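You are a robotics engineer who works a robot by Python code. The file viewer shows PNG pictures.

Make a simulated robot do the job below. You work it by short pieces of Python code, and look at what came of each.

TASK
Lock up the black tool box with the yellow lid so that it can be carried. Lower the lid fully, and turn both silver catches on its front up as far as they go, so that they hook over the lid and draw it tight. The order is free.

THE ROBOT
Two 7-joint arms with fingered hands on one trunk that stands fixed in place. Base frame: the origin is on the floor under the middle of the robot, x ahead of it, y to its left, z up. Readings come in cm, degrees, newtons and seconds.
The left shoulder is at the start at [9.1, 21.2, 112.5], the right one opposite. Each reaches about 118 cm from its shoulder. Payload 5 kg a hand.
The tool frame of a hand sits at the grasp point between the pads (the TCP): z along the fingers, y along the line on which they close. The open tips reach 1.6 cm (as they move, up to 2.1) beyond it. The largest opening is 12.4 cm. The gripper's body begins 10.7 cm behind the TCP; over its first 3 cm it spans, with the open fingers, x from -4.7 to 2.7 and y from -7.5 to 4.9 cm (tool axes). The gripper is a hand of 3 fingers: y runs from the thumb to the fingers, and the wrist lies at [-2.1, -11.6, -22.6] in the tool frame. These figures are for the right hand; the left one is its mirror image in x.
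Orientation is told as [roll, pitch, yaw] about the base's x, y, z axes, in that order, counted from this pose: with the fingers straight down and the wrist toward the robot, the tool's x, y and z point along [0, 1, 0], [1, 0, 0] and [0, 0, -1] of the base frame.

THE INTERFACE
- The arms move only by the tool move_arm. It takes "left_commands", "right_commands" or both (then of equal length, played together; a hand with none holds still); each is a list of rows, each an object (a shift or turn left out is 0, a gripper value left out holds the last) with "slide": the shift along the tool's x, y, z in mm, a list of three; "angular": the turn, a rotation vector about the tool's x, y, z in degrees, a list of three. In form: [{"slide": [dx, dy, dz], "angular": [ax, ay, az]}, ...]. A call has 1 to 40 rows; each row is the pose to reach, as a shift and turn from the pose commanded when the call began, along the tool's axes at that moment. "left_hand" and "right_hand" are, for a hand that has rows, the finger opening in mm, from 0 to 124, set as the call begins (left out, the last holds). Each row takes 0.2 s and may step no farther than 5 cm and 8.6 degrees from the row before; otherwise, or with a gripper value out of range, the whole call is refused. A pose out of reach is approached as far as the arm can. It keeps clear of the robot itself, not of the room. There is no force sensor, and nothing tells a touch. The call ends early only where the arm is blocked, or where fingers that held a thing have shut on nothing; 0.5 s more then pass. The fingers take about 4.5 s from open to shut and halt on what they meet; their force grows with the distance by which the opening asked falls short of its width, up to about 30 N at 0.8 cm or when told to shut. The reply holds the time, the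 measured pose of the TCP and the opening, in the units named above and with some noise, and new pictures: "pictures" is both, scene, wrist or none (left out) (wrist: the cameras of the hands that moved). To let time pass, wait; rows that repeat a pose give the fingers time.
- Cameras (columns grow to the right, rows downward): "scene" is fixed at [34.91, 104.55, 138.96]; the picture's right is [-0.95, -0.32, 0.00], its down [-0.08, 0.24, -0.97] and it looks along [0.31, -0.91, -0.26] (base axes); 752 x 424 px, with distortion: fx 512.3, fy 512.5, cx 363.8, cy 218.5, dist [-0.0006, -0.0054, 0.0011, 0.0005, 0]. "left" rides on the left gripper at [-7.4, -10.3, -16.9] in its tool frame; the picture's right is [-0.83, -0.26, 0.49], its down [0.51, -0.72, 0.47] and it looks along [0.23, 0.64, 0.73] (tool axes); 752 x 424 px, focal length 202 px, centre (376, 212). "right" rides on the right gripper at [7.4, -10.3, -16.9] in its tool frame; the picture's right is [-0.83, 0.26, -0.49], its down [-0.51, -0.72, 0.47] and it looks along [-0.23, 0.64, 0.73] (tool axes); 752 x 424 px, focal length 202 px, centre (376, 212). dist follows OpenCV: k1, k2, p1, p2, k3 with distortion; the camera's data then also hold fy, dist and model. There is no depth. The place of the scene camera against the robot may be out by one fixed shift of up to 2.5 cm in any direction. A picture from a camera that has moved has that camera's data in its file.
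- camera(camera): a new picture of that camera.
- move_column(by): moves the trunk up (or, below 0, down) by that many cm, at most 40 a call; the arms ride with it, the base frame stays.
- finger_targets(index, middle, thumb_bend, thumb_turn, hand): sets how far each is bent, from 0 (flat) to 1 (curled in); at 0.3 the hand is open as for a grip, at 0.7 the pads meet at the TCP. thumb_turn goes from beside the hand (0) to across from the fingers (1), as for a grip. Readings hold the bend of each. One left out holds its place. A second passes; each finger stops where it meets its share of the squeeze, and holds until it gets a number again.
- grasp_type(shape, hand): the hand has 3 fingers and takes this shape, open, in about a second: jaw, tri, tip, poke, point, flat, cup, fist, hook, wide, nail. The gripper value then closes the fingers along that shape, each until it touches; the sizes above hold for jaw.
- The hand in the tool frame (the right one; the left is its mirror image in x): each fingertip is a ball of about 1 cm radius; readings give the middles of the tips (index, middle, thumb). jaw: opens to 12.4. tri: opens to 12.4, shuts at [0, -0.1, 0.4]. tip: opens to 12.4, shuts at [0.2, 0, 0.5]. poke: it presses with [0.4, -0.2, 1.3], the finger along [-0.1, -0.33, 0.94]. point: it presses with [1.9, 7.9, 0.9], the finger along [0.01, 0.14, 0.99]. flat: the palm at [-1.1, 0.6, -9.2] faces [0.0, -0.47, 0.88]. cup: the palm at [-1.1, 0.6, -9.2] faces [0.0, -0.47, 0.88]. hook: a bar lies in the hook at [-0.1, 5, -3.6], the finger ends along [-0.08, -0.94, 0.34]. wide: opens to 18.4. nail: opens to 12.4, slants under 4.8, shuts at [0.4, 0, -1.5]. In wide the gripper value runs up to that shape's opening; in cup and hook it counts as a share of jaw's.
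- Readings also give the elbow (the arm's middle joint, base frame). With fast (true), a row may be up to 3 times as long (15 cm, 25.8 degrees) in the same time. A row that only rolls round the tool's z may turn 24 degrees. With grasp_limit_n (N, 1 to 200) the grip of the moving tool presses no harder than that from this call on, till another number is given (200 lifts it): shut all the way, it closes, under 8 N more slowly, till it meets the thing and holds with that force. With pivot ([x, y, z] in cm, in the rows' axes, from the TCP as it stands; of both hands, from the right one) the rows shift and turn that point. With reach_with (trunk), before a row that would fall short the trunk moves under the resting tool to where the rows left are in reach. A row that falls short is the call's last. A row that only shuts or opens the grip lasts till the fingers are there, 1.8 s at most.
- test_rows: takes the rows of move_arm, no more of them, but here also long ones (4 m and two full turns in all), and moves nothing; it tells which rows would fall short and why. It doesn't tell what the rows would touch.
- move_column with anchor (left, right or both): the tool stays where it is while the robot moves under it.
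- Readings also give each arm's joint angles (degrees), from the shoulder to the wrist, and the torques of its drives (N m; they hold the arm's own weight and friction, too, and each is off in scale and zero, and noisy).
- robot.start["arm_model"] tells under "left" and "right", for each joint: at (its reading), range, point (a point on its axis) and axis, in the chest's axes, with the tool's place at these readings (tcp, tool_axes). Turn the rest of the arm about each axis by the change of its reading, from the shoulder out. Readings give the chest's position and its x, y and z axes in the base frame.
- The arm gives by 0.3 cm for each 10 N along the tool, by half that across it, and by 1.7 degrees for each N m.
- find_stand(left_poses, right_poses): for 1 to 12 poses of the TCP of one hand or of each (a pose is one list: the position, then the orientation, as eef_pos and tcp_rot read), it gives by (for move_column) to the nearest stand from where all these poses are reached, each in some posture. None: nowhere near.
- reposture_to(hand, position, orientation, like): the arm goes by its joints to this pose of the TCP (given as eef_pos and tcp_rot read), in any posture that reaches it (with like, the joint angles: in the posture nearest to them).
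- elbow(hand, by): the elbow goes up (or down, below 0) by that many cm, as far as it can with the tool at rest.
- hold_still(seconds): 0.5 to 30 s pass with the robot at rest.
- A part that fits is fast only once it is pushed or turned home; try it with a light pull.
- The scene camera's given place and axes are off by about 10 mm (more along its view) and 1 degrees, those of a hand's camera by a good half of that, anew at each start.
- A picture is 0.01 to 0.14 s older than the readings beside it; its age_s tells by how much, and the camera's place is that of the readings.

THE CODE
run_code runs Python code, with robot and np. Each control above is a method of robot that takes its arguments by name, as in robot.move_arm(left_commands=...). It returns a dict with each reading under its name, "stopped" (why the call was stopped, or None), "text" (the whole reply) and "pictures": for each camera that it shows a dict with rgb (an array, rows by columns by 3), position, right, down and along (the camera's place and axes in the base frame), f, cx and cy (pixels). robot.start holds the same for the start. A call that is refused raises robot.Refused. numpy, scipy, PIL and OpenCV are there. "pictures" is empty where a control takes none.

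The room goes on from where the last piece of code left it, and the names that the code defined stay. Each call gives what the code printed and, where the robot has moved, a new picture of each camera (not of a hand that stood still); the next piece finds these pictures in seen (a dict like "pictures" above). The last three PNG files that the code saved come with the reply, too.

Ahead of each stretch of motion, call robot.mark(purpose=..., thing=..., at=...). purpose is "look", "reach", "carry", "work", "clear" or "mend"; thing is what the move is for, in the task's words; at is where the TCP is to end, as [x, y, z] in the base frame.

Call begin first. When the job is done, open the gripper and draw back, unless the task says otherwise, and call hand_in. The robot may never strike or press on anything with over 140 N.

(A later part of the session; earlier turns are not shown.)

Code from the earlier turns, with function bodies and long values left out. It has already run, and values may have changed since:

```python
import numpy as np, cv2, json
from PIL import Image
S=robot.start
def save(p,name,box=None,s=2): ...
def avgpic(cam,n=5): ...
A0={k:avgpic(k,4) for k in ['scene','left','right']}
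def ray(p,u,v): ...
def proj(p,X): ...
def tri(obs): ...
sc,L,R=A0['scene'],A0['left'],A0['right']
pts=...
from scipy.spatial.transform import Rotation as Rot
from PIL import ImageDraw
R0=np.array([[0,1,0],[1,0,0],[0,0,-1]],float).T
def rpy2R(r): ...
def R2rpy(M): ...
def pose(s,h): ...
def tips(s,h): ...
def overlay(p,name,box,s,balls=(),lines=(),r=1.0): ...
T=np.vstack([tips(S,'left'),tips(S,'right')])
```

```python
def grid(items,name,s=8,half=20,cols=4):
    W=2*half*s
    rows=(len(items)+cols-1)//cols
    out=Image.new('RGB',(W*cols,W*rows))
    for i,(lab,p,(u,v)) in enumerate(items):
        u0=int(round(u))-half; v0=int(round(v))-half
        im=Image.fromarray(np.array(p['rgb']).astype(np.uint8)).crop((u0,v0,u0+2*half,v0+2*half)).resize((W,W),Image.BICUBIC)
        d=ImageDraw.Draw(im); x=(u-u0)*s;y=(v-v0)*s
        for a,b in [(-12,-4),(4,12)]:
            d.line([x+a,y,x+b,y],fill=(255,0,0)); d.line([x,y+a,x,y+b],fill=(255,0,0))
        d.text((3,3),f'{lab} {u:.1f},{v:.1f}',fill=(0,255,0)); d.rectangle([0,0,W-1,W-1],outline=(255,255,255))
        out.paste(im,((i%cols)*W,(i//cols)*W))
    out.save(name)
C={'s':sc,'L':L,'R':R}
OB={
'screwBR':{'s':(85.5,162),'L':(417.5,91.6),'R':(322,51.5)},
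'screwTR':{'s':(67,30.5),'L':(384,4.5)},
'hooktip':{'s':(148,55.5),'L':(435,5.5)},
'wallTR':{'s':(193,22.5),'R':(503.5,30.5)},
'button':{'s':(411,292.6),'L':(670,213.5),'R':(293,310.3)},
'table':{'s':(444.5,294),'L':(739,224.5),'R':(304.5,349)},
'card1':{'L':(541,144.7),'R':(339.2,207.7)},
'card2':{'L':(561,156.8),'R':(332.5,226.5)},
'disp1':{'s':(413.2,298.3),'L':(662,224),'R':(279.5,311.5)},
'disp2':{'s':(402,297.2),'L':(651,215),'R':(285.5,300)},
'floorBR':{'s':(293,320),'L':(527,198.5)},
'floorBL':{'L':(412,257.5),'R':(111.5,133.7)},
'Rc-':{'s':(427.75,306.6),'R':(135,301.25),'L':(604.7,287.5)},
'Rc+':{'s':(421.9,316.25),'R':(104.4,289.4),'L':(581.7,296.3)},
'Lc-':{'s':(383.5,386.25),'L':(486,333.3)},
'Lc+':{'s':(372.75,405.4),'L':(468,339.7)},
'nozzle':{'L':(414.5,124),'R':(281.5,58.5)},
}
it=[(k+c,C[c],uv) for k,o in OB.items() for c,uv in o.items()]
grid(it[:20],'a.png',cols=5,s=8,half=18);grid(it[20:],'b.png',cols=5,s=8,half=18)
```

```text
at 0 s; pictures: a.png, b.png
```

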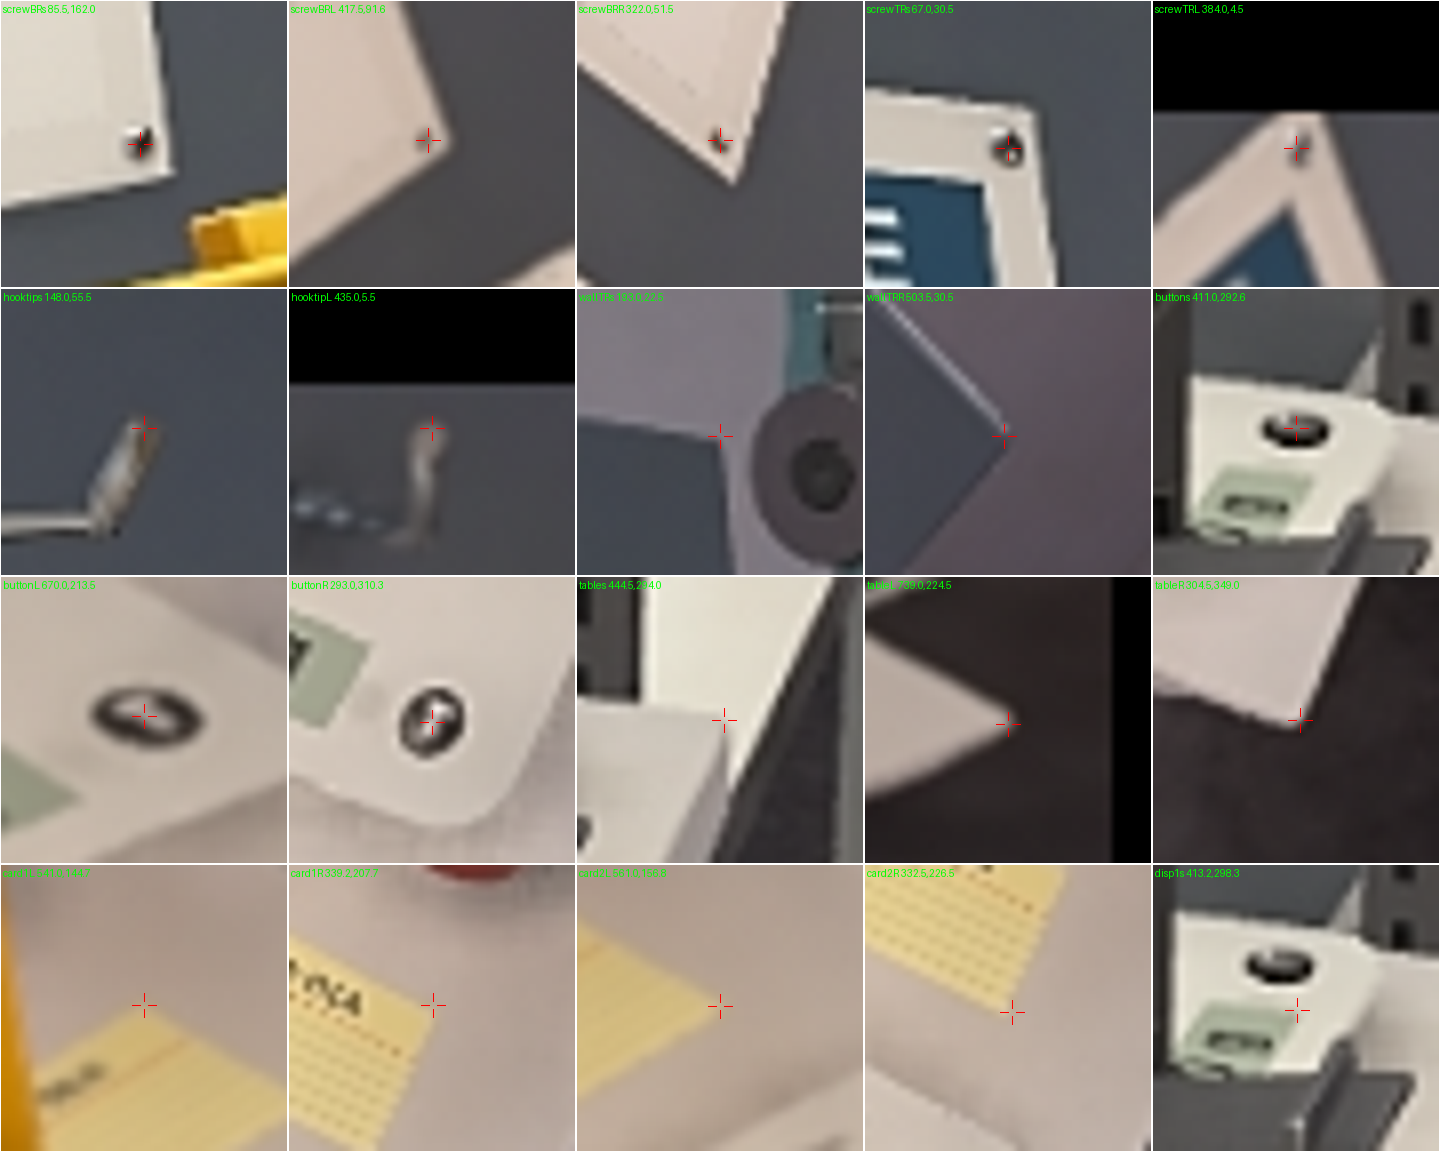

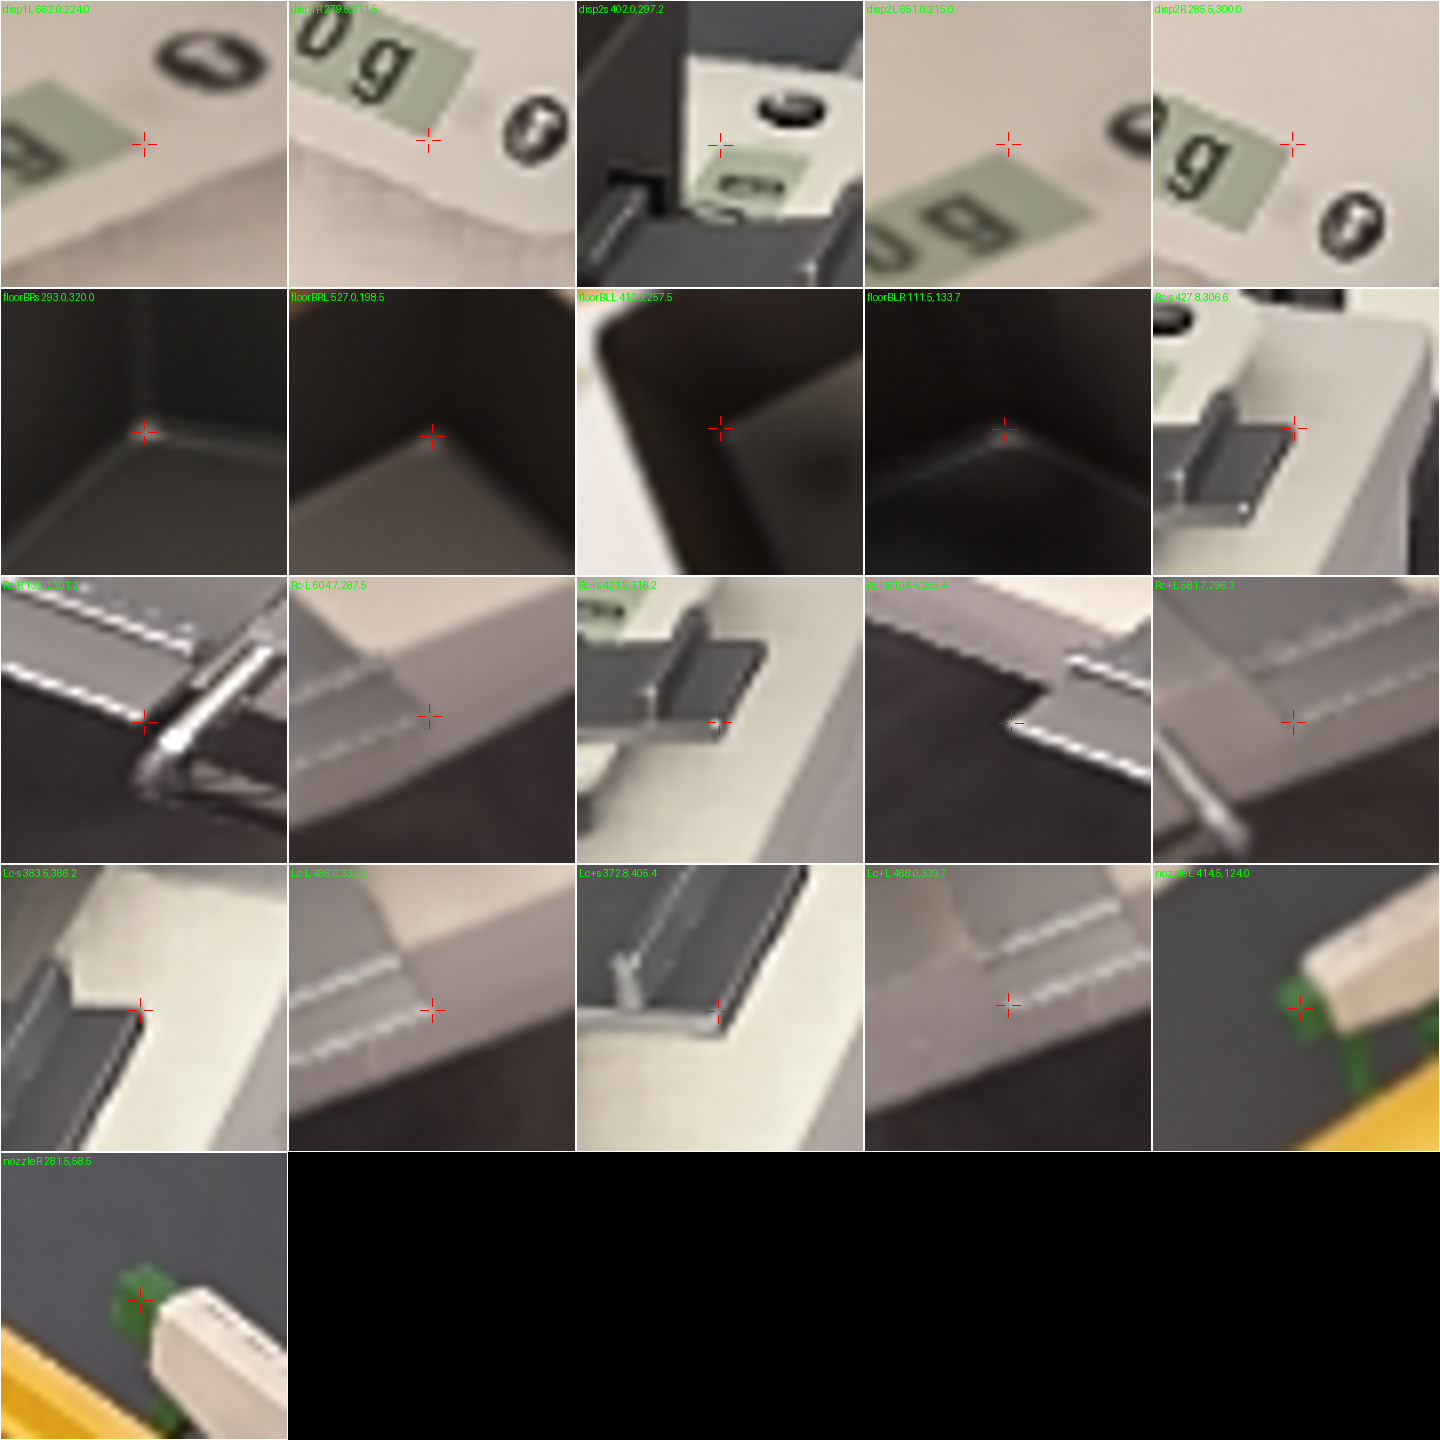

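```python
from scipy.optimize import least_squares
OB['button']['L']=(670.3,213.7);OB['disp2']['s']=(402.3,297.2);OB['disp2']['L']=(650.5,215.5);OB['disp1']['R']=(279.5,311.2)
OB['floorBL']={'L':(412.5,257.5),'R':(112,134.5)}
OB['rimFR']={'s':(397,272),'R':(213,274),'L':(611,235.5)}
OB['rimBL']={'s':(124.7,373.3),'L':(396.5,245.5),'R':(81,84.5)}
OB['rimBR']={'s':(288,258),'L':(530,172.5),'R':(280,194.5)}
OB['rimFL']={'s':(286,412),'L':(425,316.5)}
SIG={k:(1.5 if k.startswith('rim') else 0.5) for k in OB}
VIEW={'s':('scene',sc),'L':('left',L),'R':('right',R)}
CI={'scene':0,'left':1,'right':2}
def corr(p,c):
    q=dict(p); M=np.stack([p['right'],p['down'],p['along']],1)
    q['position']=p['position']+M@c[:3]
    M=M@Rot.from_rotvec(np.radians(c[3:6])).as_matrix()
    q['right'],q['down'],q['along']=M.T
    return q
KN=[('s',T[0],(238.4,50.5),2.5),('s',T[1],(223,50.5),3),('s',T[2],(372.4,45.6),2.5),('s',T[3],(364,111),1.5),('s',T[4],(367.4,110.6),1.5),('s',T[5],(439.6,112),1.5),
('L',T[0],(363.5,202.5),2),('L',T[1],(348.5,212),2),('L',T[2],(394,338),3),('R',T[3],(387,200),2),('R',T[4],(403,209),2.5),('R',T[5],(357.5,322),3)]
# same hand features, mirrored: (left px, right px)
MIR=[((74,236.5),(584,242.5)),((228.5,225.5),(495,216)),((166,165.5),(543,166.5))]
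pl,Ml=pose(S,'left');pr,Mr=pose(S,'right')
LEVEL=[('Rc-','Rc+'),('Lc-','Lc+'),('rimFR','rimBL'),('rimFR','rimBR'),('rimFR','rimFL'),('floorBL','floorBR'),('card1','card2'),('card1','table')]
def bundle():
    keys=list(OB)
    X0=np.array([tri([(VIEW[v][1],uv) for v,uv in OB[k].items()])[0] for k in keys])
    H0=[]
    for (a,b),dd in zip(MIR,[5,8,10]):
        o,d=ray(L,*a);H0.append(Ml.T@(o+d*dd-pl))
    def res(x,show=False):
        c=x[:18].reshape(3,6);X=x[18:18+3*len(keys)].reshape(-1,3);H=x[18+3*len(keys):].reshape(-1,3)
        V={v:corr(p,c[CI[n]]) for v,(n,p) in VIEW.items()}
        r=[c[0]/[1.6,1.6,2,1,1,1],c[1]/[.45,.45,.6,.5,.5,.5],c[2]/[.45,.45,.6,.5,.5,.5]]
        for k,Xk in zip(keys,X):
            e=[proj(V[v],Xk)[0]-uv for v,uv in OB[k].items()]
            if show: print(k,Xk.round(2),np.round(e,1).tolist())
            r+= [a/SIG.get(k,.6) for a in e]
        for v,Xk,uv,s in KN:
            e=proj(V[v],Xk)[0]-uv; r.append(e/s)
            if show: print('kn',v,e.round(1))
        for (a,b),h in zip(MIR,H):
            r+=[(proj(V['L'],pl+Ml@h)[0]-a)/3,(proj(V['R'],pr+Mr@(h*[-1,1,1]))[0]-b)/3]
        r.append((H-H0).ravel()/3)
        D=dict(zip(keys,X))
        r.append([(D[a][2]-D[b][2])/.15 for a,b in LEVEL])
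        r.append([(D['screwBR'][0]-D['screwTR'][0])/.1])
        return np.concatenate(r)
    sol=least_squares(res,np.concatenate([np.zeros(18),X0.ravel(),np.ravel(H0)]),loss='soft_l1',f_scale=2)
    res(sol.x,True)
    cov=np.linalg.inv(sol.jac.T@sol.jac);i=18+3*keys.index('Lc+');print('sd',np.sqrt(np.diag(cov))[i:i+3].round(2))
    return sol.x[:18].reshape(3,6)
CC=bundle();print(CC.round(2))
def fix(p,n): return corr(p,CC[CI[n]])
```

```text
screwBR [107.98  36.24 124.11] [[0.2, 0.2], [-0.5, -0.3], [-0.0, -0.0]]
screwTR [107.98  36.3  145.54] [[-0.1, -0.2], [0.3, 0.1]]
hooktip [ 98.27  29.54 141.8 ] [[-0.1, -0.2], [0.3, 0.2]]
wallTR [108.21   3.4  149.68] [[0.0, 0.2], [0.1, -0.1]]
button [56.47  9.56 96.43] [[0.0, 0.0], [0.1, 0.1], [0.0, -0.2]]
table [50.71  3.13 94.28] [[0.5, 0.2], [0.0, -0.4], [-0.2, -0.2]]
card1 [89.31 10.82 94.29] [[-0.6, 0.0], [0.3, 1.0]]
card2 [81.99 10.31 94.21] [[0.3, -0.4], [-0.5, -0.3]]
disp1 [55.34 12.18 96.44] [[0.1, 0.2], [0.2, 0.0], [-0.1, -0.5]]
disp2 [57.65 12.04 96.36] [[-0.2, -0.3], [-0.3, 0.2], [0.2, 0.6]]
floorBR [74.65 25.93 95.08] [[-0.1, -0.1], [0.1, 0.2]]
floorBL [74.6  63.95 95.11] [[0.0, 0.5], [0.2, -0.1]]
Rc- [ 48.42  31.88 104.54] [[-0.4, -0.2], [-0.1, -0.0], [0.2, 0.1]]
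Rc+ [ 48.45  35.79 104.68] [[-0.6, 0.2], [-0.0, 0.5], [0.0, -0.0]]
Lc- [ 48.45  54.2  104.61] [[0.3, -0.1], [-0.3, -0.2]]
Lc+ [ 48.48  58.03 104.66] [[0.0, 0.1], [0.0, -0.1]]
nozzle [100.02  42.02 120.43] [[0.1, 0.1], [0.1, -0.1]]
rimFR [ 55.18  25.42 106.78] [[-0.5, 0.5], [0.2, 0.4], [0.1, 0.1]]
rimBL [ 75.05  64.59 106.78] [[0.4, 0.2], [-0.6, -0.1], [0.2, -0.4]]
rimBR [ 75.24  25.52 106.79] [[0.7, 0.9], [-0.3, -0.8], [-0.0, -0.4]]
rimFL [ 55.24  64.54 106.73] [[0.3, -0.5], [-1.0, 0.1]]
kn s [-0.3 -0.1]
kn s [1.1 0.3]
kn s [ 1.4 -0.1]
kn s [ 0.1 -0. ]
kn s [0.8 0.3]
kn s [ 0.5 -0.6]
kn L [-0.3 -0.1]
kn L [-0.2  0.9]
kn L [-1.  -4.6]
kn R [-0.3  0.8]
kn R [-0.7  1.9]
kn R [ 1.2 -0.9]
sd [0.19 0.17 0.25]
[[ 1.65  0.4   1.38 -0.56 -0.44 -0.21]
 [ 0.15  0.05  0.43  0.11  0.08 -0.26]
 [ 0.07  0.12 -1.15 -0.54 -0.27  0.02]]
at 0 s; pictures: none, as the robot has not moved
```

```python
scf,Lf,Rf=fix(sc,'scene'),fix(L,'left'),fix(R,'right')
def onp(p,uv,ax,val):
    o,d=ray(p,*uv); return (o+d*(val-o[ax])/d[ax]).round(2)
z4=lambda u,v:(u/4,130+v/4)
for n,uv,y in [('lid rim top',(218,270),64.9),('lid rim low',(440,905),64.9),('lid back top',(86,305),64.9),('lid back low',(310,915),64.9),
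 ('lugL a',(368,165),58.1),('lugL b',(385,163),58.1),('lugL c',(392,188),58.1),('lugL d',(373,191),58.1),('lugL e',(494,141),54.1),('lugR e',(914,57),31.85),('lid topedge',(640,143),48),('hinge',(638,862),57)]:
    print(n,onp(scf,z4(*uv),1,y))
z8=lambda u,v:(300+u/8,280+v/8)
for n,uv,y in [('blk tl',(130,945),58.7),('blk tr',(212,952),58.7),('blk br',(210,1027),58.7),('blk bl',(132,1020),58.7),('plate root top',(228,985),58.05),('plate root bot',(225,1005),58.05),('tip bot',(582,1025),58.05),('tip top',(584,1003),58.05),('hook top',(487,948),58.05),('hook base',(495,998),58.05)]:
    print(n,onp(scf,z8(*uv),1,y))
print(tri([(scf,z4(638,862)),(Rf,(40+343/4,424/4))]),tri([(scf,z4(1023,600)),(Rf,(40+775/4,665/4))]))
print('spray',tri([(Lf,(330+425/4,70+140/4)),(Rf,(40+1092/4,310/4))]))
def lidpt(r,h,a,y=45):  # r along lid from hinge, h above rim plane
    a=np.radians(a); return np.array([HX-r*np.cos(a)+h*np.sin(a),y,HZ+r*np.sin(a)+h*np.cos(a)])
HX,HZ=76.0,106.8
def boxlines(a,dx=0):
    Ls=[[(55,25.1,106.8),(55,64.9,106.8),(75.4,64.9,106.8),(75.4,25.1,106.8),(55,25.1,106.8)]]
    for h in [0,4.3]:
        Ls.append([lidpt(r,h,a,y) for r,y in [(0.6,25.1),(21,25.1),(21,64.9),(.6,64.9),(.6,25.1)]])
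    return [np.array(l)+[dx,0,0] for l in Ls]
overlay(scf,'a.png',(0,130,440,424),3,lines=boxlines(105))
overlay(Rf,'b.png',(0,0,360,320),3,lines=boxlines(105))
overlay(Lf,'c.png',(330,70,630,330),4,lines=boxlines(105))
```

```text
lid rim top [ 80.97  64.9  126.25]
lid rim low [ 76.52  64.9  108.79]
lid back top [ 85.99  64.9  124.9 ]
lid back low [ 81.44  64.9  107.5 ]
lugL a [ 82.85  58.1  127.73]
lugL b [ 82.2   58.1  127.83]
lugL c [ 82.06  58.1  127.11]
lugL d [ 82.8   58.1  126.97]
lugL e [ 82.06  54.1  127.84]
lugR e [ 81.94  31.85 127.78]
lid topedge [ 81.9   48.   126.83]
hinge [ 76.98  57.   105.83]
blk tl [ 54.74  58.7  104.54]
blk tr [ 53.53  58.7  104.72]
blk br [ 53.58  58.7  103.53]
blk bl [ 54.74  58.7  103.37]
plate root top [ 53.59  58.05 103.76]
plate root bot [ 53.64  58.05 103.43]
tip bot [ 48.48  58.05 104.35]
tip top [ 48.45  58.05 104.7 ]
hook top [ 49.82  58.05 105.22]
hook base [ 49.7   58.05 104.48]
(array([ 75.89,  58.06, 106.53]), [array([0.7, 0.4]), array([ 0.1, -0.5])]) (array([ 75.5 ,  36.46, 106.95]), [array([-0.3, -0.3]), array([-0.1,  0.3])])
spray (array([101.01,  34.22, 120.8 ]), [array([0.1, 0.4]), array([ 0.2, -0.4])])
at 0 s; pictures: a.png, b.png, c.png
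```

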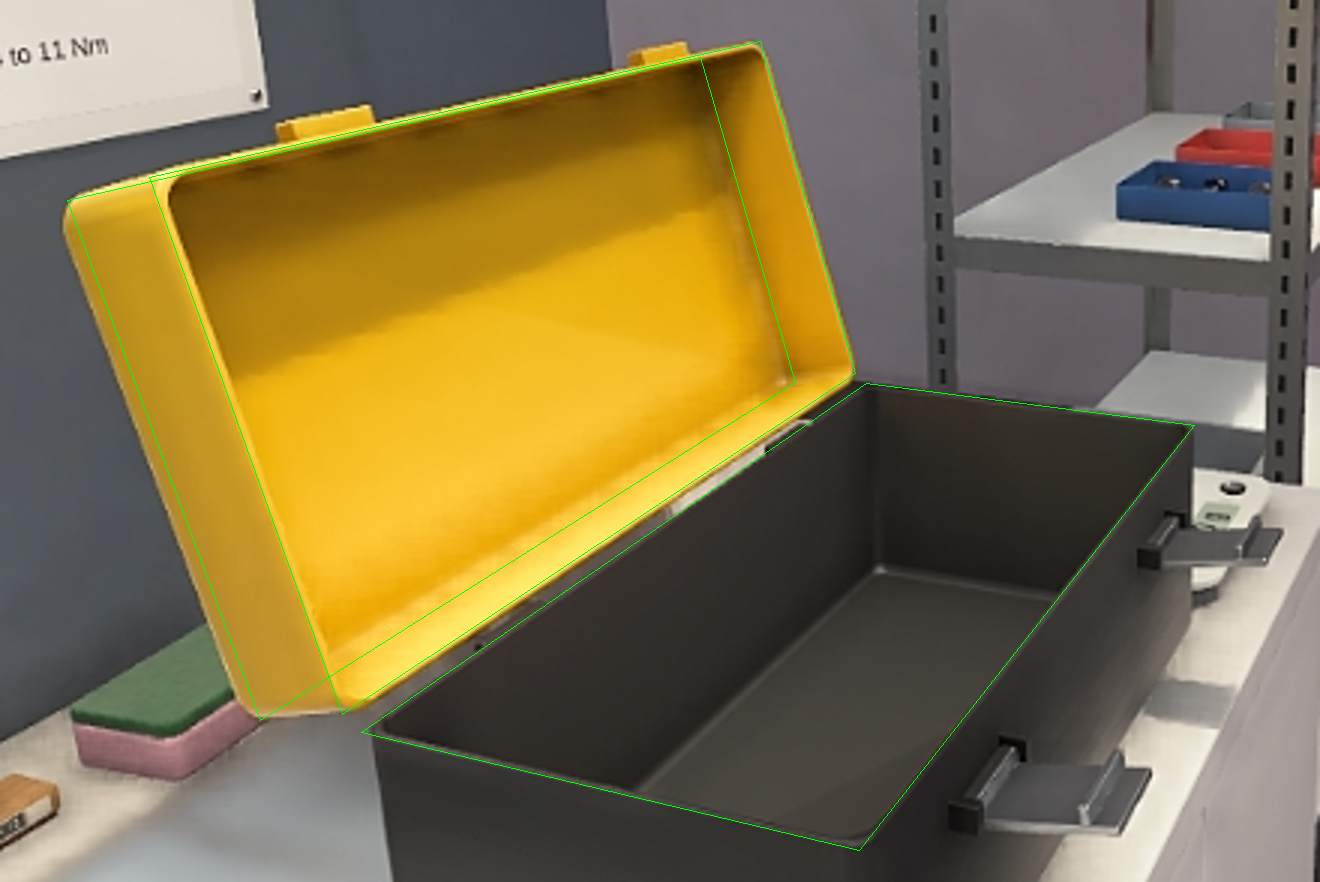

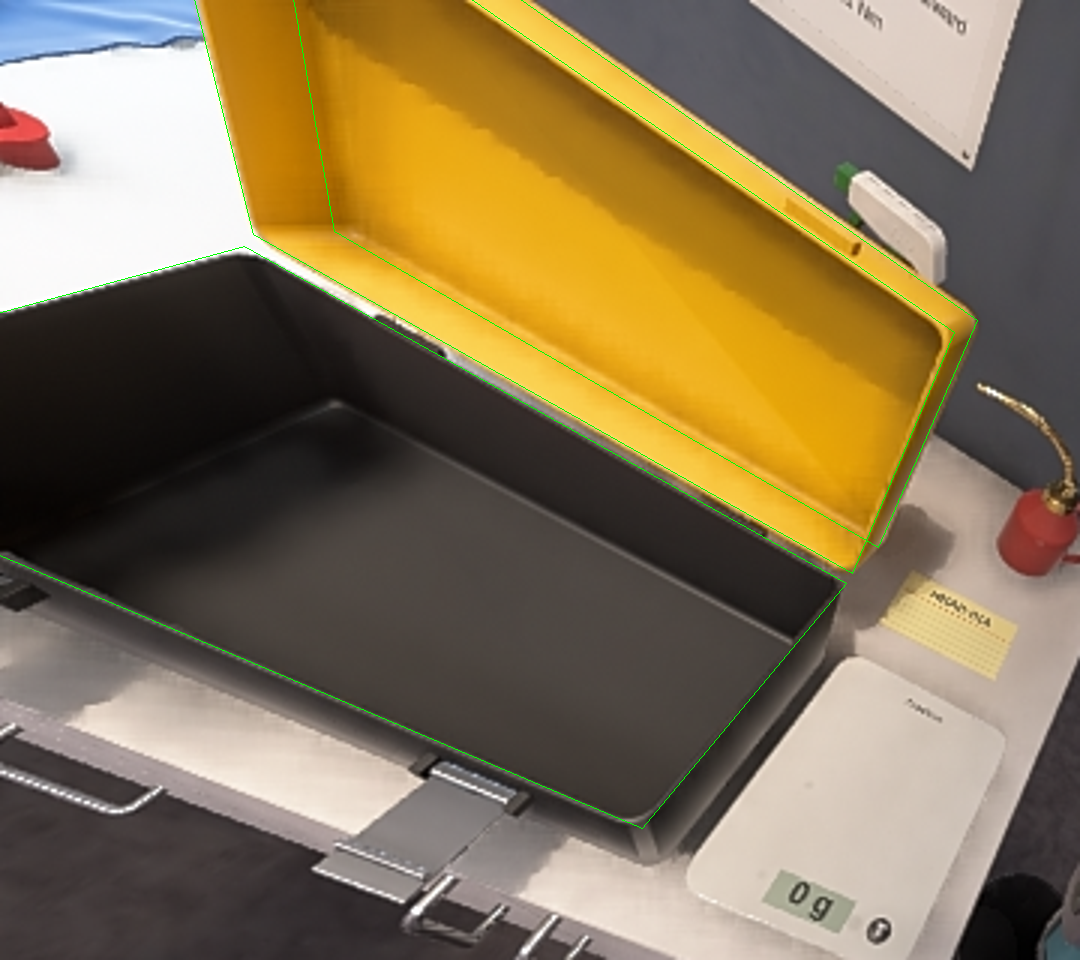

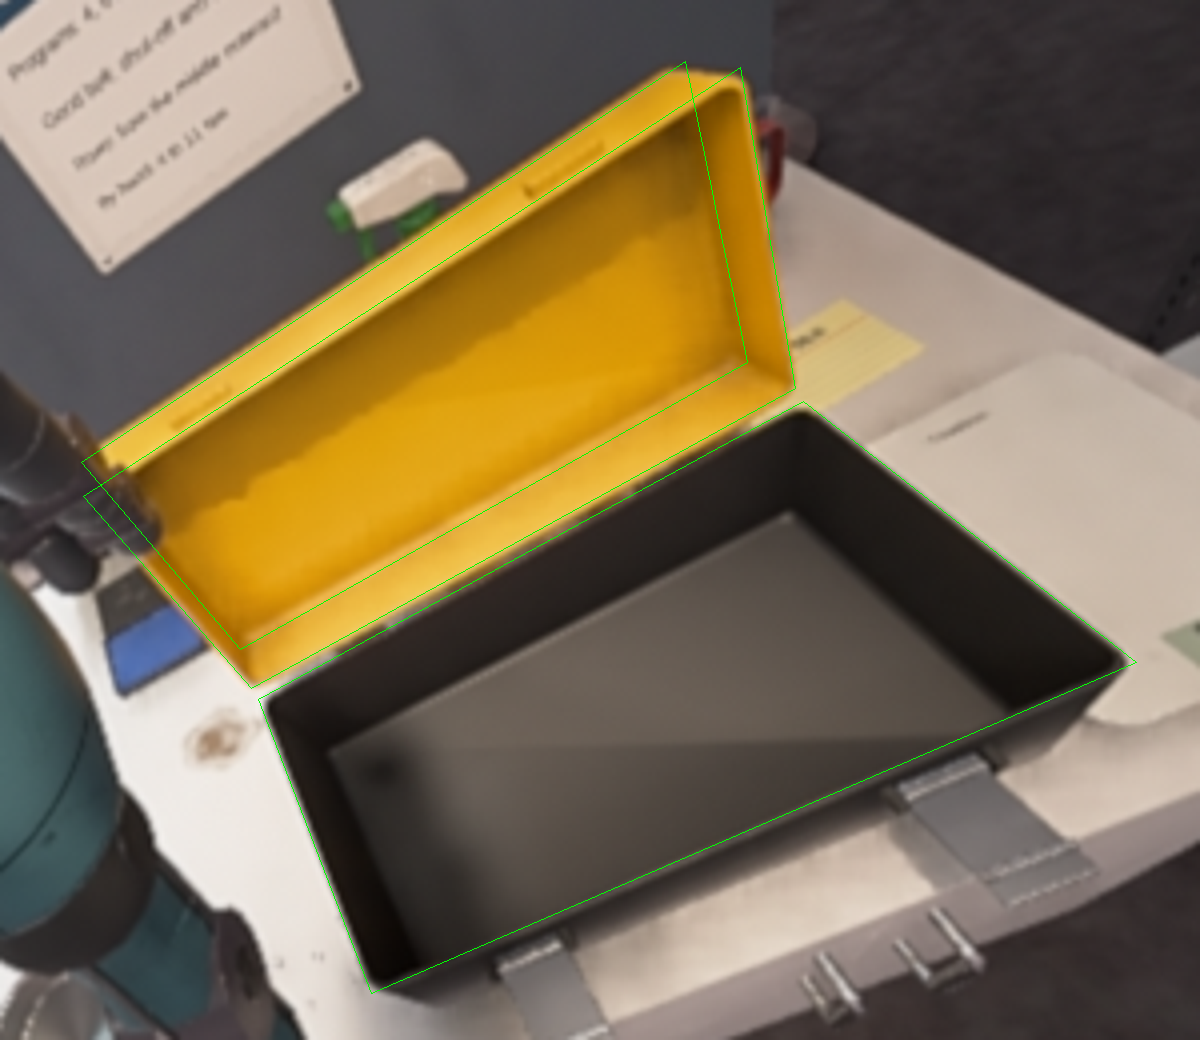

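```python
from scipy.spatial.transform import Slerp
HX,HZ=75.9,106.8
CMD={'left':(np.array(S['left_eef_pos']),rpy2R([0,0,0])),'right':(np.array(S['right_eef_pos']),rpy2R([0,0,0]))}
def torows(h,path):
    p0,M0=CMD[h]
    return [{'slide':(M0.T@(np.array(p)-p0)*10).round(2).tolist(),'angular':np.degrees(Rot.from_matrix(M0.T@M).as_rotvec()).round(3).tolist()} for p,M in path]
def ease(n):
    t=np.arange(1,n+1)/n; return 0.35*t+0.65*(3*t**2-2*t**3)
def bez(P,Ma,Mb,n):
    sl=Slerp([0,1],Rot.from_matrix([Ma,Mb]));out=[]
    for t in np.clip(ease(n),0,1):
        Q=np.array(P,float)
        while len(Q)>1: Q=Q[:-1]*(1-t)+Q[1:]*t
        out.append((Q[0],sl(t).as_matrix()))
    return out
def steps(h,path):
    pp=[CMD[h]]+list(path)
    return max(np.linalg.norm(a[0]-b[0]) for a,b in zip(pp,pp[1:])),max(np.degrees(Rot.from_matrix(a[1].T@b[1]).magnitude()) for a,b in zip(pp,pp[1:]))
def lidpose(a,r=20.3,h=2.5,y=45): return lidpt(r,h,a,y),rpy2R([0,a-90,0])
app=bez([CMD['left'][0],lidpt(33,1,105,47),lidpose(105,25)[0]],CMD['left'][1],lidpose(105)[1],14)
print(steps('left',app))
TH=np.array([0,-3.8,1.0])
def thp(X,rpy): M=rpy2R(rpy); return np.array(X)-M@TH,M
path=app[1::2]+[lidpose(a) for a in np.linspace(105,7,12)]+[thp((52,45,107),[0,-83,0]),thp((49.6,49,102),[0,-83,0]),thp((49.6,56.1,102),[0,-83,0]),thp((52.6,56.1,109),[0,-83,0]),thp((49.6,42,102),[0,-83,-25]),thp((49.6,33.85,102),[0,-83,-25]),thp((52.6,33.85,109),[0,-83,-25])]
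r=robot.test_rows(left_commands=torows('left',path));print(len(path),r)
AM=S['arm_model']
def fk(h,q,s):
    m=AM[h];Rm=np.eye(3);t=np.zeros(3);P=[];A=[]
    for qi,at,pt,ax in zip(q,m['at'],m['point'],m['axis']):
        pt=np.array(pt);ax=np.array(ax)/np.linalg.norm(ax)
        P.append(Rm@pt+t);A.append(Rm@ax)
        Rj=Rot.from_rotvec(ax*np.radians(qi-at)).as_matrix()
        t=Rm@(pt-Rj@pt)+t;Rm=Rm@Rj
    Cm=np.array(s['chest axes']).T;c=np.array(s['chest position'])
    return c+Cm@(Rm@m['tcp']+t),Cm@Rm@np.array(m['tool_axes']).T,c+np.array(P)@Cm.T,np.array(A)@Cm.T
def jac(h,q,s):
    p,M,P,A=fk(h,q,s);return np.vstack([np.cross(A,p-P).T,A.T])
def simik(h,q,path,s):
    q=np.array(q,float);rg=np.array(AM[h]['range'])
    for p,M in path:
        q0=q.copy()
        def f(q):
            a,b,_,_=fk(h,q,s)
            u=(q-rg.mean(1))/(np.ptp(rg,axis=1)/2)
            return np.concatenate([(a-p)*10,np.degrees(Rot.from_matrix(b@M.T).as_rotvec())*5,(q-q0)*.03,u**5])
        q=least_squares(f,np.clip(q,rg[:,0]+.1,rg[:,1]-.1),bounds=(rg[:,0],rg[:,1])).x
        a,b,P,_=fk(h,q,s)
        print(np.round(p,1),R2rpy(M).round(0),q.round(0),'err',np.linalg.norm(a-p).round(1),'elb',P[3].round(0),'wr',P[5].round(0))
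    return q
simik('left',S['left_joint angles'],path,S)
```

```text
(np.float64(4.027738508009079), np.float64(1.4125364431486895))
26 {'stopped': None, 'text': 'left hand would fall short: row 18, 19, 20, 26 (row 18: joint 4 at its end (1 is at the shoulder); short by 2.5 cm and 6.0 degrees; the last pose is in reach with the trunk moved by 5.0 cm; with reach_with the robot looks for a place from which the rows are in reach)\nleft fingertips at the last pose, as now bent (base frame): [[52.8, 32.7, 119.9], [54.0, 35.0, 119.8], [51.5, 34.4, 105.7]]', 'left hand would fall short': 'row 18, 19, 20, 26 (row 18: joint 4 at its end (1 is at the shoulder); short by 2.5 cm and 6.0 degrees; the last pose is in reach with the trunk moved by 5.0 cm; with reach_with the robot looks for a place from which the rows are in reach)', 'left fingertips at the last pose, as now bent (base frame)': [[52.8, 32.7, 119.9], [54.0, 35.0, 119.8], [51.5, 34.4, 105.7]], 'pictures': {}}
[ 60.6  56.4 140.6] [0. 1. 0.] [ 32. 120.  35.  81. 114. -87.   8.] err 0.0 elb [ 13.  62. 138.] wr [ 50.  59. 163.]
[ 67.7  53.6 139.6] [0. 3. 0.] [ 21. 126.  38.  74. 117. -83.   8.] err 0.0 elb [ 19.  58. 141.] wr [ 58.  56. 163.]
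[ 74.8  50.6 138. ] [0. 6. 0.] [ 10. 133.  42.  66. 120. -82.   6.] err 0.0 elb [ 26.  55. 143.] wr [ 66.  53. 162.]
[ 80.3  48.1 136. ] [0. 9. 0.] [  1. 138.  47.  57. 120. -83.   5.] err 0.0 elb [ 32.  51. 142.] wr [ 72.  50. 160.]
[ 83.5  46.4 133.7] [ 0. 12.  0.] [ -6. 141.  51.  52. 119. -85.   5.] err 0.0 elb [ 36.  49. 141.] wr [ 77.  49. 158.]
[ 84.7  45.4 131.7] [ 0. 14.  0.] [ -9. 141.  55.  51. 117. -87.   6.] err 0.0 elb [ 38.  49. 140.] wr [ 79.  48. 156.]
[ 84.8  45.  130.3] [ 0. 15.  0.] [-11. 141.  58.  51. 115. -88.   7.] err 0.0 elb [ 38.  49. 139.] wr [ 79.  47. 155.]
[ 83.6  45.  125.8] [ 0. 15.  0.] [-11. 136.  58.  61. 112. -85.  11.] err 0.0 elb [ 36.  52. 137.] wr [ 78.  47. 151.]
[ 80.5  45.  126.7] [0. 6. 0.] [ -6. 127.  59.  75. 105. -78.  18.] err 0.0 elb [ 31.  57. 136.] wr [ 71.  47. 150.]
[ 77.4  45.  127.2] [ 0. -3.  0.] [ -1. 120.  59.  88.  98. -73.  24.] err 0.0 elb [ 26.  61. 133.] wr [ 65.  47. 149.]
[ 74.2  45.  127.2] [  0. -12.   0.] [  3. 112.  60.  99.  90. -69.  30.] err 0.0 elb [ 22.  64. 129.] wr [ 58.  47. 147.]
[ 71.1  45.  126.7] [  0. -21.   0.] [  5. 104.  61. 109.  82. -66.  35.] err 0.0 elb [ 18.  67. 124.] wr [ 52.  47. 144.]
[ 68.1  45.  125.7] [  0. -30.   0.] [  6.  95.  62. 119.  73. -62.  38.] err 0.0 elb [ 14.  68. 118.] wr [ 47.  47. 140.]
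[ 65.2  45.  124.3] [  0. -38.   0.] [  7.  87.  62. 127.  63. -58.  41.] err 0.0 elb [ 11.  69. 112.] wr [ 42.  47. 135.]
[ 62.7  45.  122.4] [  0. -47.   0.] [  7.  78.  61. 135.  53. -53.  44.] err 0.0 elb [  8.  69. 105.] wr [ 38.  47. 129.]
[ 60.4  45.  120.2] [  0. -56.   0.] [  7.  68.  58. 140.  42. -46.  45.] err 0.0 elb [ 4. 67. 98.] wr [ 35.  47. 123.]
[ 58.5  45.  117.6] [  0. -65.   0.] [  9.  57.  52. 144.  31. -38.  44.] err 0.0 elb [ 1. 63. 90.] wr [ 33.  47. 117.]
[ 57.1  45.  114.8] [  0. -74.   0.] [ 10.  46.  46. 144.  22. -25.  41.] err 0.4 elb [-1. 57. 83.] wr [ 33.  48. 110.]
[ 56.1  45.  111.8] [  0. -83.   0.] [ 12.  34.  41. 143.  16. -13.  36.] err 0.0 elb [-3. 50. 76.] wr [ 32.  47. 103.]
[ 51.5  45.  110.9] [  0. -83.   0.] [  2.  33.  47. 144.  14.  -4.  41.] err 1.1 elb [-9. 49. 78.] wr [ 28.  49. 101.]
[ 49.1  49.  105.9] [  0. -83.   0.] [ -5.  28.  49. 141.  14.   5.  41.] err 0.0 elb [-15.  46.  79.] wr [25. 51. 97.]
[ 49.1  56.1 105.9] [  0. -83.   0.] [ -8.  32.  54. 133.  16.  11.  45.] err 0.0 elb [-16.  49.  83.] wr [25. 58. 97.]
[ 52.1  56.1 112.9] [  0. -83.   0.] [ -5.  40.  58. 134.  19.   2.  47.] err 0.0 elb [-11.  54.  84.] wr [ 28.  58. 104.]
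[ 49.1  42.2 105.9] [  0. -83. -25.] [-15.  41.  49. 136.  17.  25.  53.] err 0.0 elb [-15.  55.  89.] wr [28. 54. 97.]
[ 49.1  34.1 105.9] [  0. -83. -25.] [ -9.  39.  40. 144.  13.  16.  48.] err 0.2 elb [-13.  53.  85.] wr [29. 46. 97.]
[ 52.1  34.1 112.9] [  0. -83. -25.] [ -2.  46.  43. 144.  16.   7.  54.] err 0.6 elb [-7. 57. 86.] wr [ 32.  47. 104.]
at 0 s; pictures: scene
```

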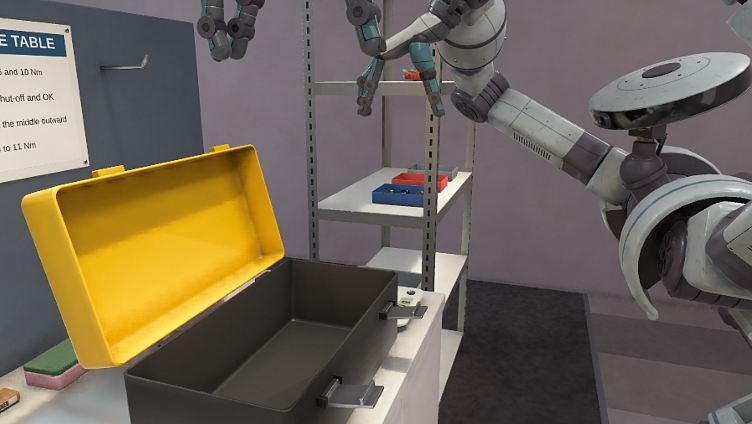

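```python
pl_=lambda P:[*np.round(P[0],1).tolist(),*R2rpy(P[1]).round(1).tolist()]
for yaw in [0,-15,-25]:
    lp=[pl_(x) for x in [lidpose(105,25),lidpose(30),lidpose(15),thp((50,45,107),[0,-83,0]),thp((48.6,33.85,102),[0,-83,yaw]),thp((49.5,33.85,108),[0,-83,yaw]),thp((52,33.85,109),[0,-83,yaw])]]
    print(yaw,robot.find_stand(left_poses=lp,right_poses=[[65,30,113,0,0,30],[65,30,120,0,0,30]])['text'])
for rp in ([0,0,0],[0,0,45],[0,0,90],[0,-25,70]):
    pp=bez([CMD['right'][0],(65,30,125),(65,30,113)],CMD['right'][1],rpy2R(rp),4)
    print(rp,robot.test_rows(right_commands=torows('right',pp))['text'])
    simik('right',S['right_joint angles'],pp,S)
```

```text
0 by: 20.0
-15 by: 20.0
-25 by: 10.0
[0, 0, 0] every row is in reach
right fingertips at the last pose, as now bent (base frame): [[72.1, 30.9, 112.6], [72.2, 28.4, 112.5], [57.8, 30.0, 112.8]]
[ 61.4  15.8 129.5] [0. 0. 0.] [153.  12. -72.  97. -96. 107. -97.] err 0.0 elb [ 50. -28. 136.] wr [ 50.  14. 152.]
[ 63.6  24.6 123.9] [0. 0. 0.] [152.   3. -78.  91. -99. 102. -95.] err 0.0 elb [ 51. -20. 135.] wr [ 52.  22. 146.]
[ 64.8  29.2 117.4] [0. 0. 0.] [ 149.   -1.  -82.   89. -102.   97.  -92.] err 0.0 elb [ 52. -17. 133.] wr [ 53.  27. 140.]
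[ 65.  30. 113.] [0. 0. 0.] [ 147.   -2.  -85.   90. -104.   95.  -89.] err 0.0 elb [ 53. -16. 132.] wr [ 53.  28. 136.]
[0, 0, 45] every row is in reach
right fingertips at the last pose, as now bent (base frame): [[69.4, 35.7, 112.6], [71.2, 34.0, 112.5], [59.9, 24.9, 112.8]]
[ 61.4  15.8 129.5] [0. 0. 9.] [ 151.   13.  -69.   98.  -97.  105. -105.] err 0.0 elb [ 51. -29. 135.] wr [ 50.  12. 152.]
[ 63.6  24.6 123.9] [ 0.  0. 22.] [ 146.    7.  -72.   93. -101.   94. -115.] err 0.0 elb [ 53. -24. 131.] wr [ 54.  18. 146.]
[ 64.8  29.2 117.4] [ 0.  0. 36.] [ 140.    5.  -74.   92. -103.   84. -127.] err 0.0 elb [ 55. -22. 127.] wr [ 57.  21. 140.]
[ 65.  30. 113.] [ 0.  0. 45.] [ 136.    5.  -75.   94. -103.   79. -134.] err 0.0 elb [ 56. -22. 123.] wr [ 58.  20. 136.]
[0, 0, 90] right hand would fall short: row 4 (row 4: joint 7 at its end (1 is at the shoulder); short by 3.6 cm and 14.0 degrees; another posture of the arm reaches the last pose; with reach_with the robot looks for a place from which the rows are in reach)
right fingertips at the last pose, as now bent (base frame): [[64.1, 37.1, 112.6], [66.6, 37.2, 112.5], [65.0, 22.8, 112.8]]
[ 61.4  15.8 129.5] [ 0.  0. 17.] [ 148.   14.  -66.   99.  -97.  102. -113.] err 0.0 elb [ 52. -30. 133.] wr [ 51.  10. 152.]
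[ 63.6  24.6 123.9] [ 0.  0. 45.] [ 140.    8.  -66.   93.  -97.   87. -138.] err 0.0 elb [ 55. -25. 127.] wr [ 57.  15. 146.]
[ 64.8  29.2 117.4] [ 0.  0. 73.] [ 132.    4.  -65.   86.  -91.   80. -169.] err 0.0 elb [ 57. -22. 120.] wr [ 63.  18. 140.]
[ 65.  30. 113.] [ 0.  0. 90.] [ 130.    6.  -69.   92.  -90.   74. -172.] err 2.8 elb [ 57. -23. 118.] wr [ 62.  18. 135.]
[0, -25, 70] every row is in reach
right fingertips at the last pose, as now bent (base frame): [[66.4, 36.5, 115.6], [68.8, 35.8, 115.6], [62.8, 24.0, 109.8]]
[ 61.4  15.8 129.5] [ 2. -4. 13.] [ 148.   15.  -67.  102. -101.  101. -107.] err 0.0 elb [ 52. -31. 133.] wr [ 49.  10. 151.]
[ 63.6  24.6 123.9] [  4. -12.  34.] [ 140.   13.  -68.  103. -109.   82. -120.] err 0.0 elb [ 55. -29. 127.] wr [ 52.  12. 143.]
[ 64.8  29.2 117.4] [  3. -21.  56.] [ 130.   14.  -69.  105. -112.   62. -139.] err 0.0 elb [ 56. -29. 119.] wr [ 57.  12. 134.]
[ 65.  30. 113.] [ -0. -25.  70.] [ 125.   16.  -71.  105. -107.   50. -156.] err 0.0 elb [ 56. -31. 114.] wr [ 60.  10. 129.]
at 0 s; pictures: scene
```

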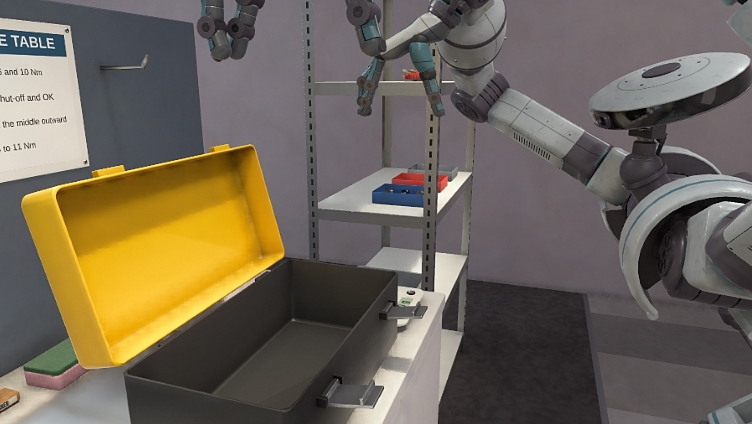

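```python
robot.mark(purpose='reach',thing='yellow lid',at=lidpose(105)[0].round(1).tolist())
s=robot.move_column(by=18,anchor='both');print(s['text'])
for h in CMD: CMD[h]=pose(s,h)
app=bez([CMD['left'][0],lidpt(33,1,105,47),lidpose(105,25)[0]],CMD['left'][1],lidpose(105)[1],14)
path=app[1::2]+path[7:]
print(robot.test_rows(left_commands=torows('left',path))['text'])
simik('left',s['left_joint angles'],path,s)
```

```text
time_s: 3.4
left_eef_pos: [55.69, 58.42, 141.03]
left_tcp_rot: [-0.1, 0.2, 0.0]
left_width: 12.34
left_shape: jaw
left_bend: [0.3, 0.3, 0.3, 0.97]
left_fingertips: [[-0.88, 7.09, 0.35], [1.53, 7.07, 0.5], [0.01, -7.18, 0.23]]
left_joint angles: [30.8, 100.5, 21.4, 100.8, 98.3, -83.1, 14.6]
left_joint torques: [8.76, 37.42, 17.19, -6.06, -0.33, 1.04, -0.05]
left_elbow: [6.44, 68.05, 141.55]
right_eef_pos: [59.56, 8.44, 132.45]
right_tcp_rot: [-0.1, 0.1, 0.1]
right_width: 12.37
right_shape: jaw
right_bend: [0.3, 0.3, 0.3, 0.97]
right_fingertips: [[0.94, 7.12, 0.39], [-1.68, 7.2, 0.53], [-0.03, -7.23, 0.2]]
right_joint angles: [126.9, 23.2, -76.2, 113.9, -105.1, 102.2, -93.2]
right_joint torques: [34.06, -1.78, 25.37, -12.33, -1.2, -1.31, 0.15]
right_elbow: [48.27, -37.09, 144.83]
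trunk travel left (down, up): [-49.6, 6.7]
chest position: [3.35, -0.0, 131.48]
chest axes: [[0.9383, 0.0, -0.3459], [0.0, 1.0, 0.0], [0.3459, 0.0, 0.9383]]
every row is in reach
left fingertips at the last pose, as now bent (base frame): [[53.0, 32.6, 119.9], [54.1, 34.8, 119.9], [51.6, 34.2, 105.7]]
[ 60.6  56.5 140.5] [-0.  1. -0.] [ 19. 109.  24.  97. 104. -75.  14.] err 0.0 elb [  9.  66. 148.] wr [ 50.  59. 163.]
[ 67.7  53.7 139.5] [-0.  4. -0.] [  4. 118.  29.  89. 110. -68.  14.] err 0.0 elb [ 15.  62. 153.] wr [ 58.  56. 163.]
[ 74.8  50.7 138. ] [-0.  6. -0.] [ -8. 126.  34.  80. 115. -65.  12.] err 0.0 elb [ 22.  58. 156.] wr [ 66.  53. 162.]
[ 80.3  48.2 136. ] [-0.  9. -0.] [-18. 132.  39.  72. 117. -66.  11.] err 0.0 elb [ 29.  55. 156.] wr [ 72.  50. 160.]
[ 83.5  46.4 133.7] [-0. 12. -0.] [-25. 136.  44.  66. 118. -68.  10.] err 0.0 elb [ 33.  53. 154.] wr [ 77.  49. 158.]
[ 84.7  45.4 131.7] [-0. 14. -0.] [-29. 137.  47.  63. 117. -69.  10.] err 0.0 elb [ 35.  52. 153.] wr [ 79.  48. 156.]
[ 84.8  45.  130.3] [-0. 15. -0.] [-32. 137.  50.  63. 115. -71.  11.] err 0.0 elb [ 36.  52. 152.] wr [ 79.  47. 155.]
[ 83.6  45.  125.8] [ 0. 15.  0.] [-33. 133.  50.  69. 112. -67.  14.] err 0.0 elb [ 34.  54. 150.] wr [ 78.  47. 151.]
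[ 80.5  45.  126.7] [0. 6. 0.] [-27. 125.  49.  83. 102. -60.  22.] err 0.0 elb [ 29.  59. 149.] wr [ 71.  47. 150.]
[ 77.4  45.  127.2] [ 0. -3.  0.] [-22. 117.  48.  95.  91. -55.  31.] err 0.0 elb [ 23.  62. 147.] wr [ 65.  47. 149.]
[ 74.2  45.  127.2] [  0. -12.   0.] [-18. 109.  48. 106.  78. -52.  38.] err 0.0 elb [ 18.  66. 143.] wr [ 58.  47. 147.]
[ 71.1  45.  126.7] [  0. -21.   0.] [-17. 100.  48. 115.  65. -50.  45.] err 0.0 elb [ 14.  68. 138.] wr [ 52.  47. 144.]
[ 68.1  45.  125.7] [  0. -30.   0.] [-16.  91.  48. 124.  52. -47.  50.] err 0.0 elb [  9.  69. 132.] wr [ 47.  47. 140.]
[ 65.2  45.  124.3] [  0. -38.   0.] [-16.  82.  46. 130.  37. -43.  55.] err 0.0 elb [  5.  69. 126.] wr [ 42.  47. 135.]
[ 62.7  45.  122.4] [  0. -47.   0.] [-13.  71.  41. 135.  23. -38.  57.] err 0.0 elb [  0.  67. 118.] wr [ 38.  47. 129.]
[ 60.4  45.  120.2] [  0. -56.   0.] [-10.  59.  35. 137.  10. -31.  56.] err 0.0 elb [ -4.  63. 109.] wr [ 35.  47. 123.]
[ 58.5  45.  117.6] [  0. -65.   0.] [ -7.  45.  31. 137.   0. -20.  52.] err 0.0 elb [ -7.  56. 101.] wr [ 33.  47. 117.]
[ 57.1  45.  114.8] [  0. -74.   0.] [ -5.  32.  29. 134.  -6.  -6.  48.] err 0.0 elb [-9. 48. 94.] wr [ 32.  47. 110.]
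[ 56.1  45.  111.8] [  0. -83.   0.] [ -3.  21.  28. 128.  -9.  10.  43.] err 0.0 elb [-9. 40. 89.] wr [ 32.  47. 103.]
[ 51.5  45.  110.9] [  0. -83.   0.] [ -9.  18.  31. 131.  -8.  14.  43.] err 0.0 elb [-14.  38.  90.] wr [ 28.  47. 102.]
[ 49.1  49.  105.9] [  0. -83.   0.] [-12.  17.  34. 124.  -7.  23.  44.] err 0.0 elb [-16.  37.  91.] wr [25. 51. 97.]
[ 49.1  56.1 105.9] [  0. -83.   0.] [-12.  22.  38. 118.  -4.  27.  47.] err 0.0 elb [-15.  41.  92.] wr [25. 58. 97.]
[ 52.1  56.1 112.9] [  0. -83.   0.] [ -9.  28.  40. 122.  -3.  18.  50.] err 0.0 elb [-13.  45.  93.] wr [ 28.  58. 104.]
[ 49.1  42.2 105.9] [  0. -83. -25.] [-15.  32.  28. 120.  -4.  39.  54.] err 0.0 elb [-15.  48.  97.] wr [28. 54. 97.]
[ 49.1  34.1 105.9] [  0. -83. -25.] [-14.  28.  22. 127.  -7.  32.  50.] err 0.0 elb [-16.  45.  94.] wr [28. 46. 97.]
[ 52.1  34.1 112.9] [  0. -83. -25.] [-10.  33.  23. 131.  -5.  23.  54.] err 0.0 elb [-12.  48.  95.] wr [ 31.  46. 104.]
at 3 s; pictures: scene
```

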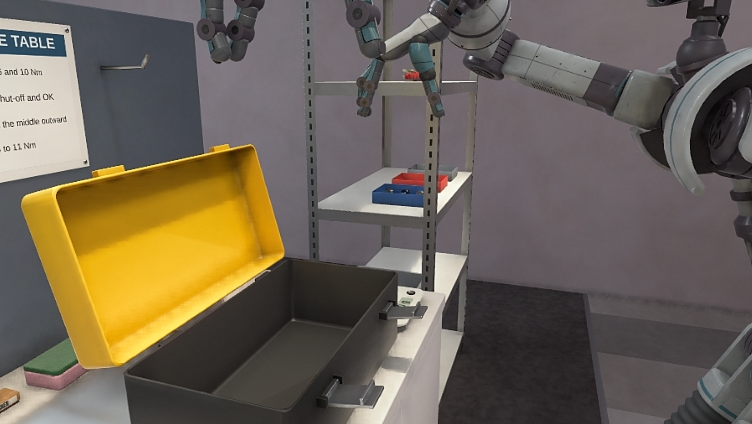

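```python
def brief(s,hs=('left','right')):
    print('t',s['time_s'],'stopped',s['stopped'])
    for h in hs:
        if h+'_eef_pos' not in s: continue
        print(h,s[h+'_eef_pos'],s[h+'_tcp_rot'],'cmd',CMD[h][0].round(2),R2rpy(CMD[h][1]).round(1),'w',s[h+'_width'],s[h+'_bend'])
        print('  tips',s[h+'_fingertips'],'base',tips(s,h).round(2).tolist())
        print('  q',s[h+'_joint angles'],'tau',s[h+'_joint torques'],'elbow',s[h+'_elbow'])
def go(left=None,right=None,**kw):
    a={}
    for h,p in (('left',left),('right',right)):
        if p is not None: a[h+'_commands']=torows(h,p)
    s=robot.move_arm(**a,**kw)
    for h,p in (('left',left),('right',right)):
        if p is not None: CMD[h]=(np.array(p[-1][0],float),p[-1][1]) if not s['stopped'] else pose(s,h)
    brief(s,[h for h,p in (('left',left),('right',right)) if p is not None])
    if s['stopped']: print(s['text'])
    return s
s=go(left=app,left_hand=76)
s1=s
p=fix(robot.camera(camera='scene')['pictures']['scene'],'scene')
overlay(p,'a.png',(60,60,260,220),6,tips(s,'left'),[[lidpt(r,h,105,45) for r,h in [(15,0),(21,0),(21,5),(15,5)]]])
```

```text
t 6.6 stopped None
left [84.68, 44.69, 130.55] [0.1, 14.7, 0.1] cmd [ 84.79  45.   130.3 ] [-0. 15. -0.] w 7.67 [0.45, 0.45, 0.45, 0.99]
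  tips [[-0.84, 4.66, 0.52], [1.42, 4.79, 0.45], [-0.02, -4.92, 0.34]] base [[89.06, 43.86, 128.86], [89.2, 46.12, 128.9], [79.83, 44.66, 131.47]]
  q [-27.6, 139.4, 40.2, 63.4, 122.1, -66.5, 9.2] tau [27.48, 14.66, 13.17, -12.27, -0.27, 0.84, -0.01] elbow [35.16, 50.42, 154.09]
at 7 s; pictures: scene, left, a.png
```

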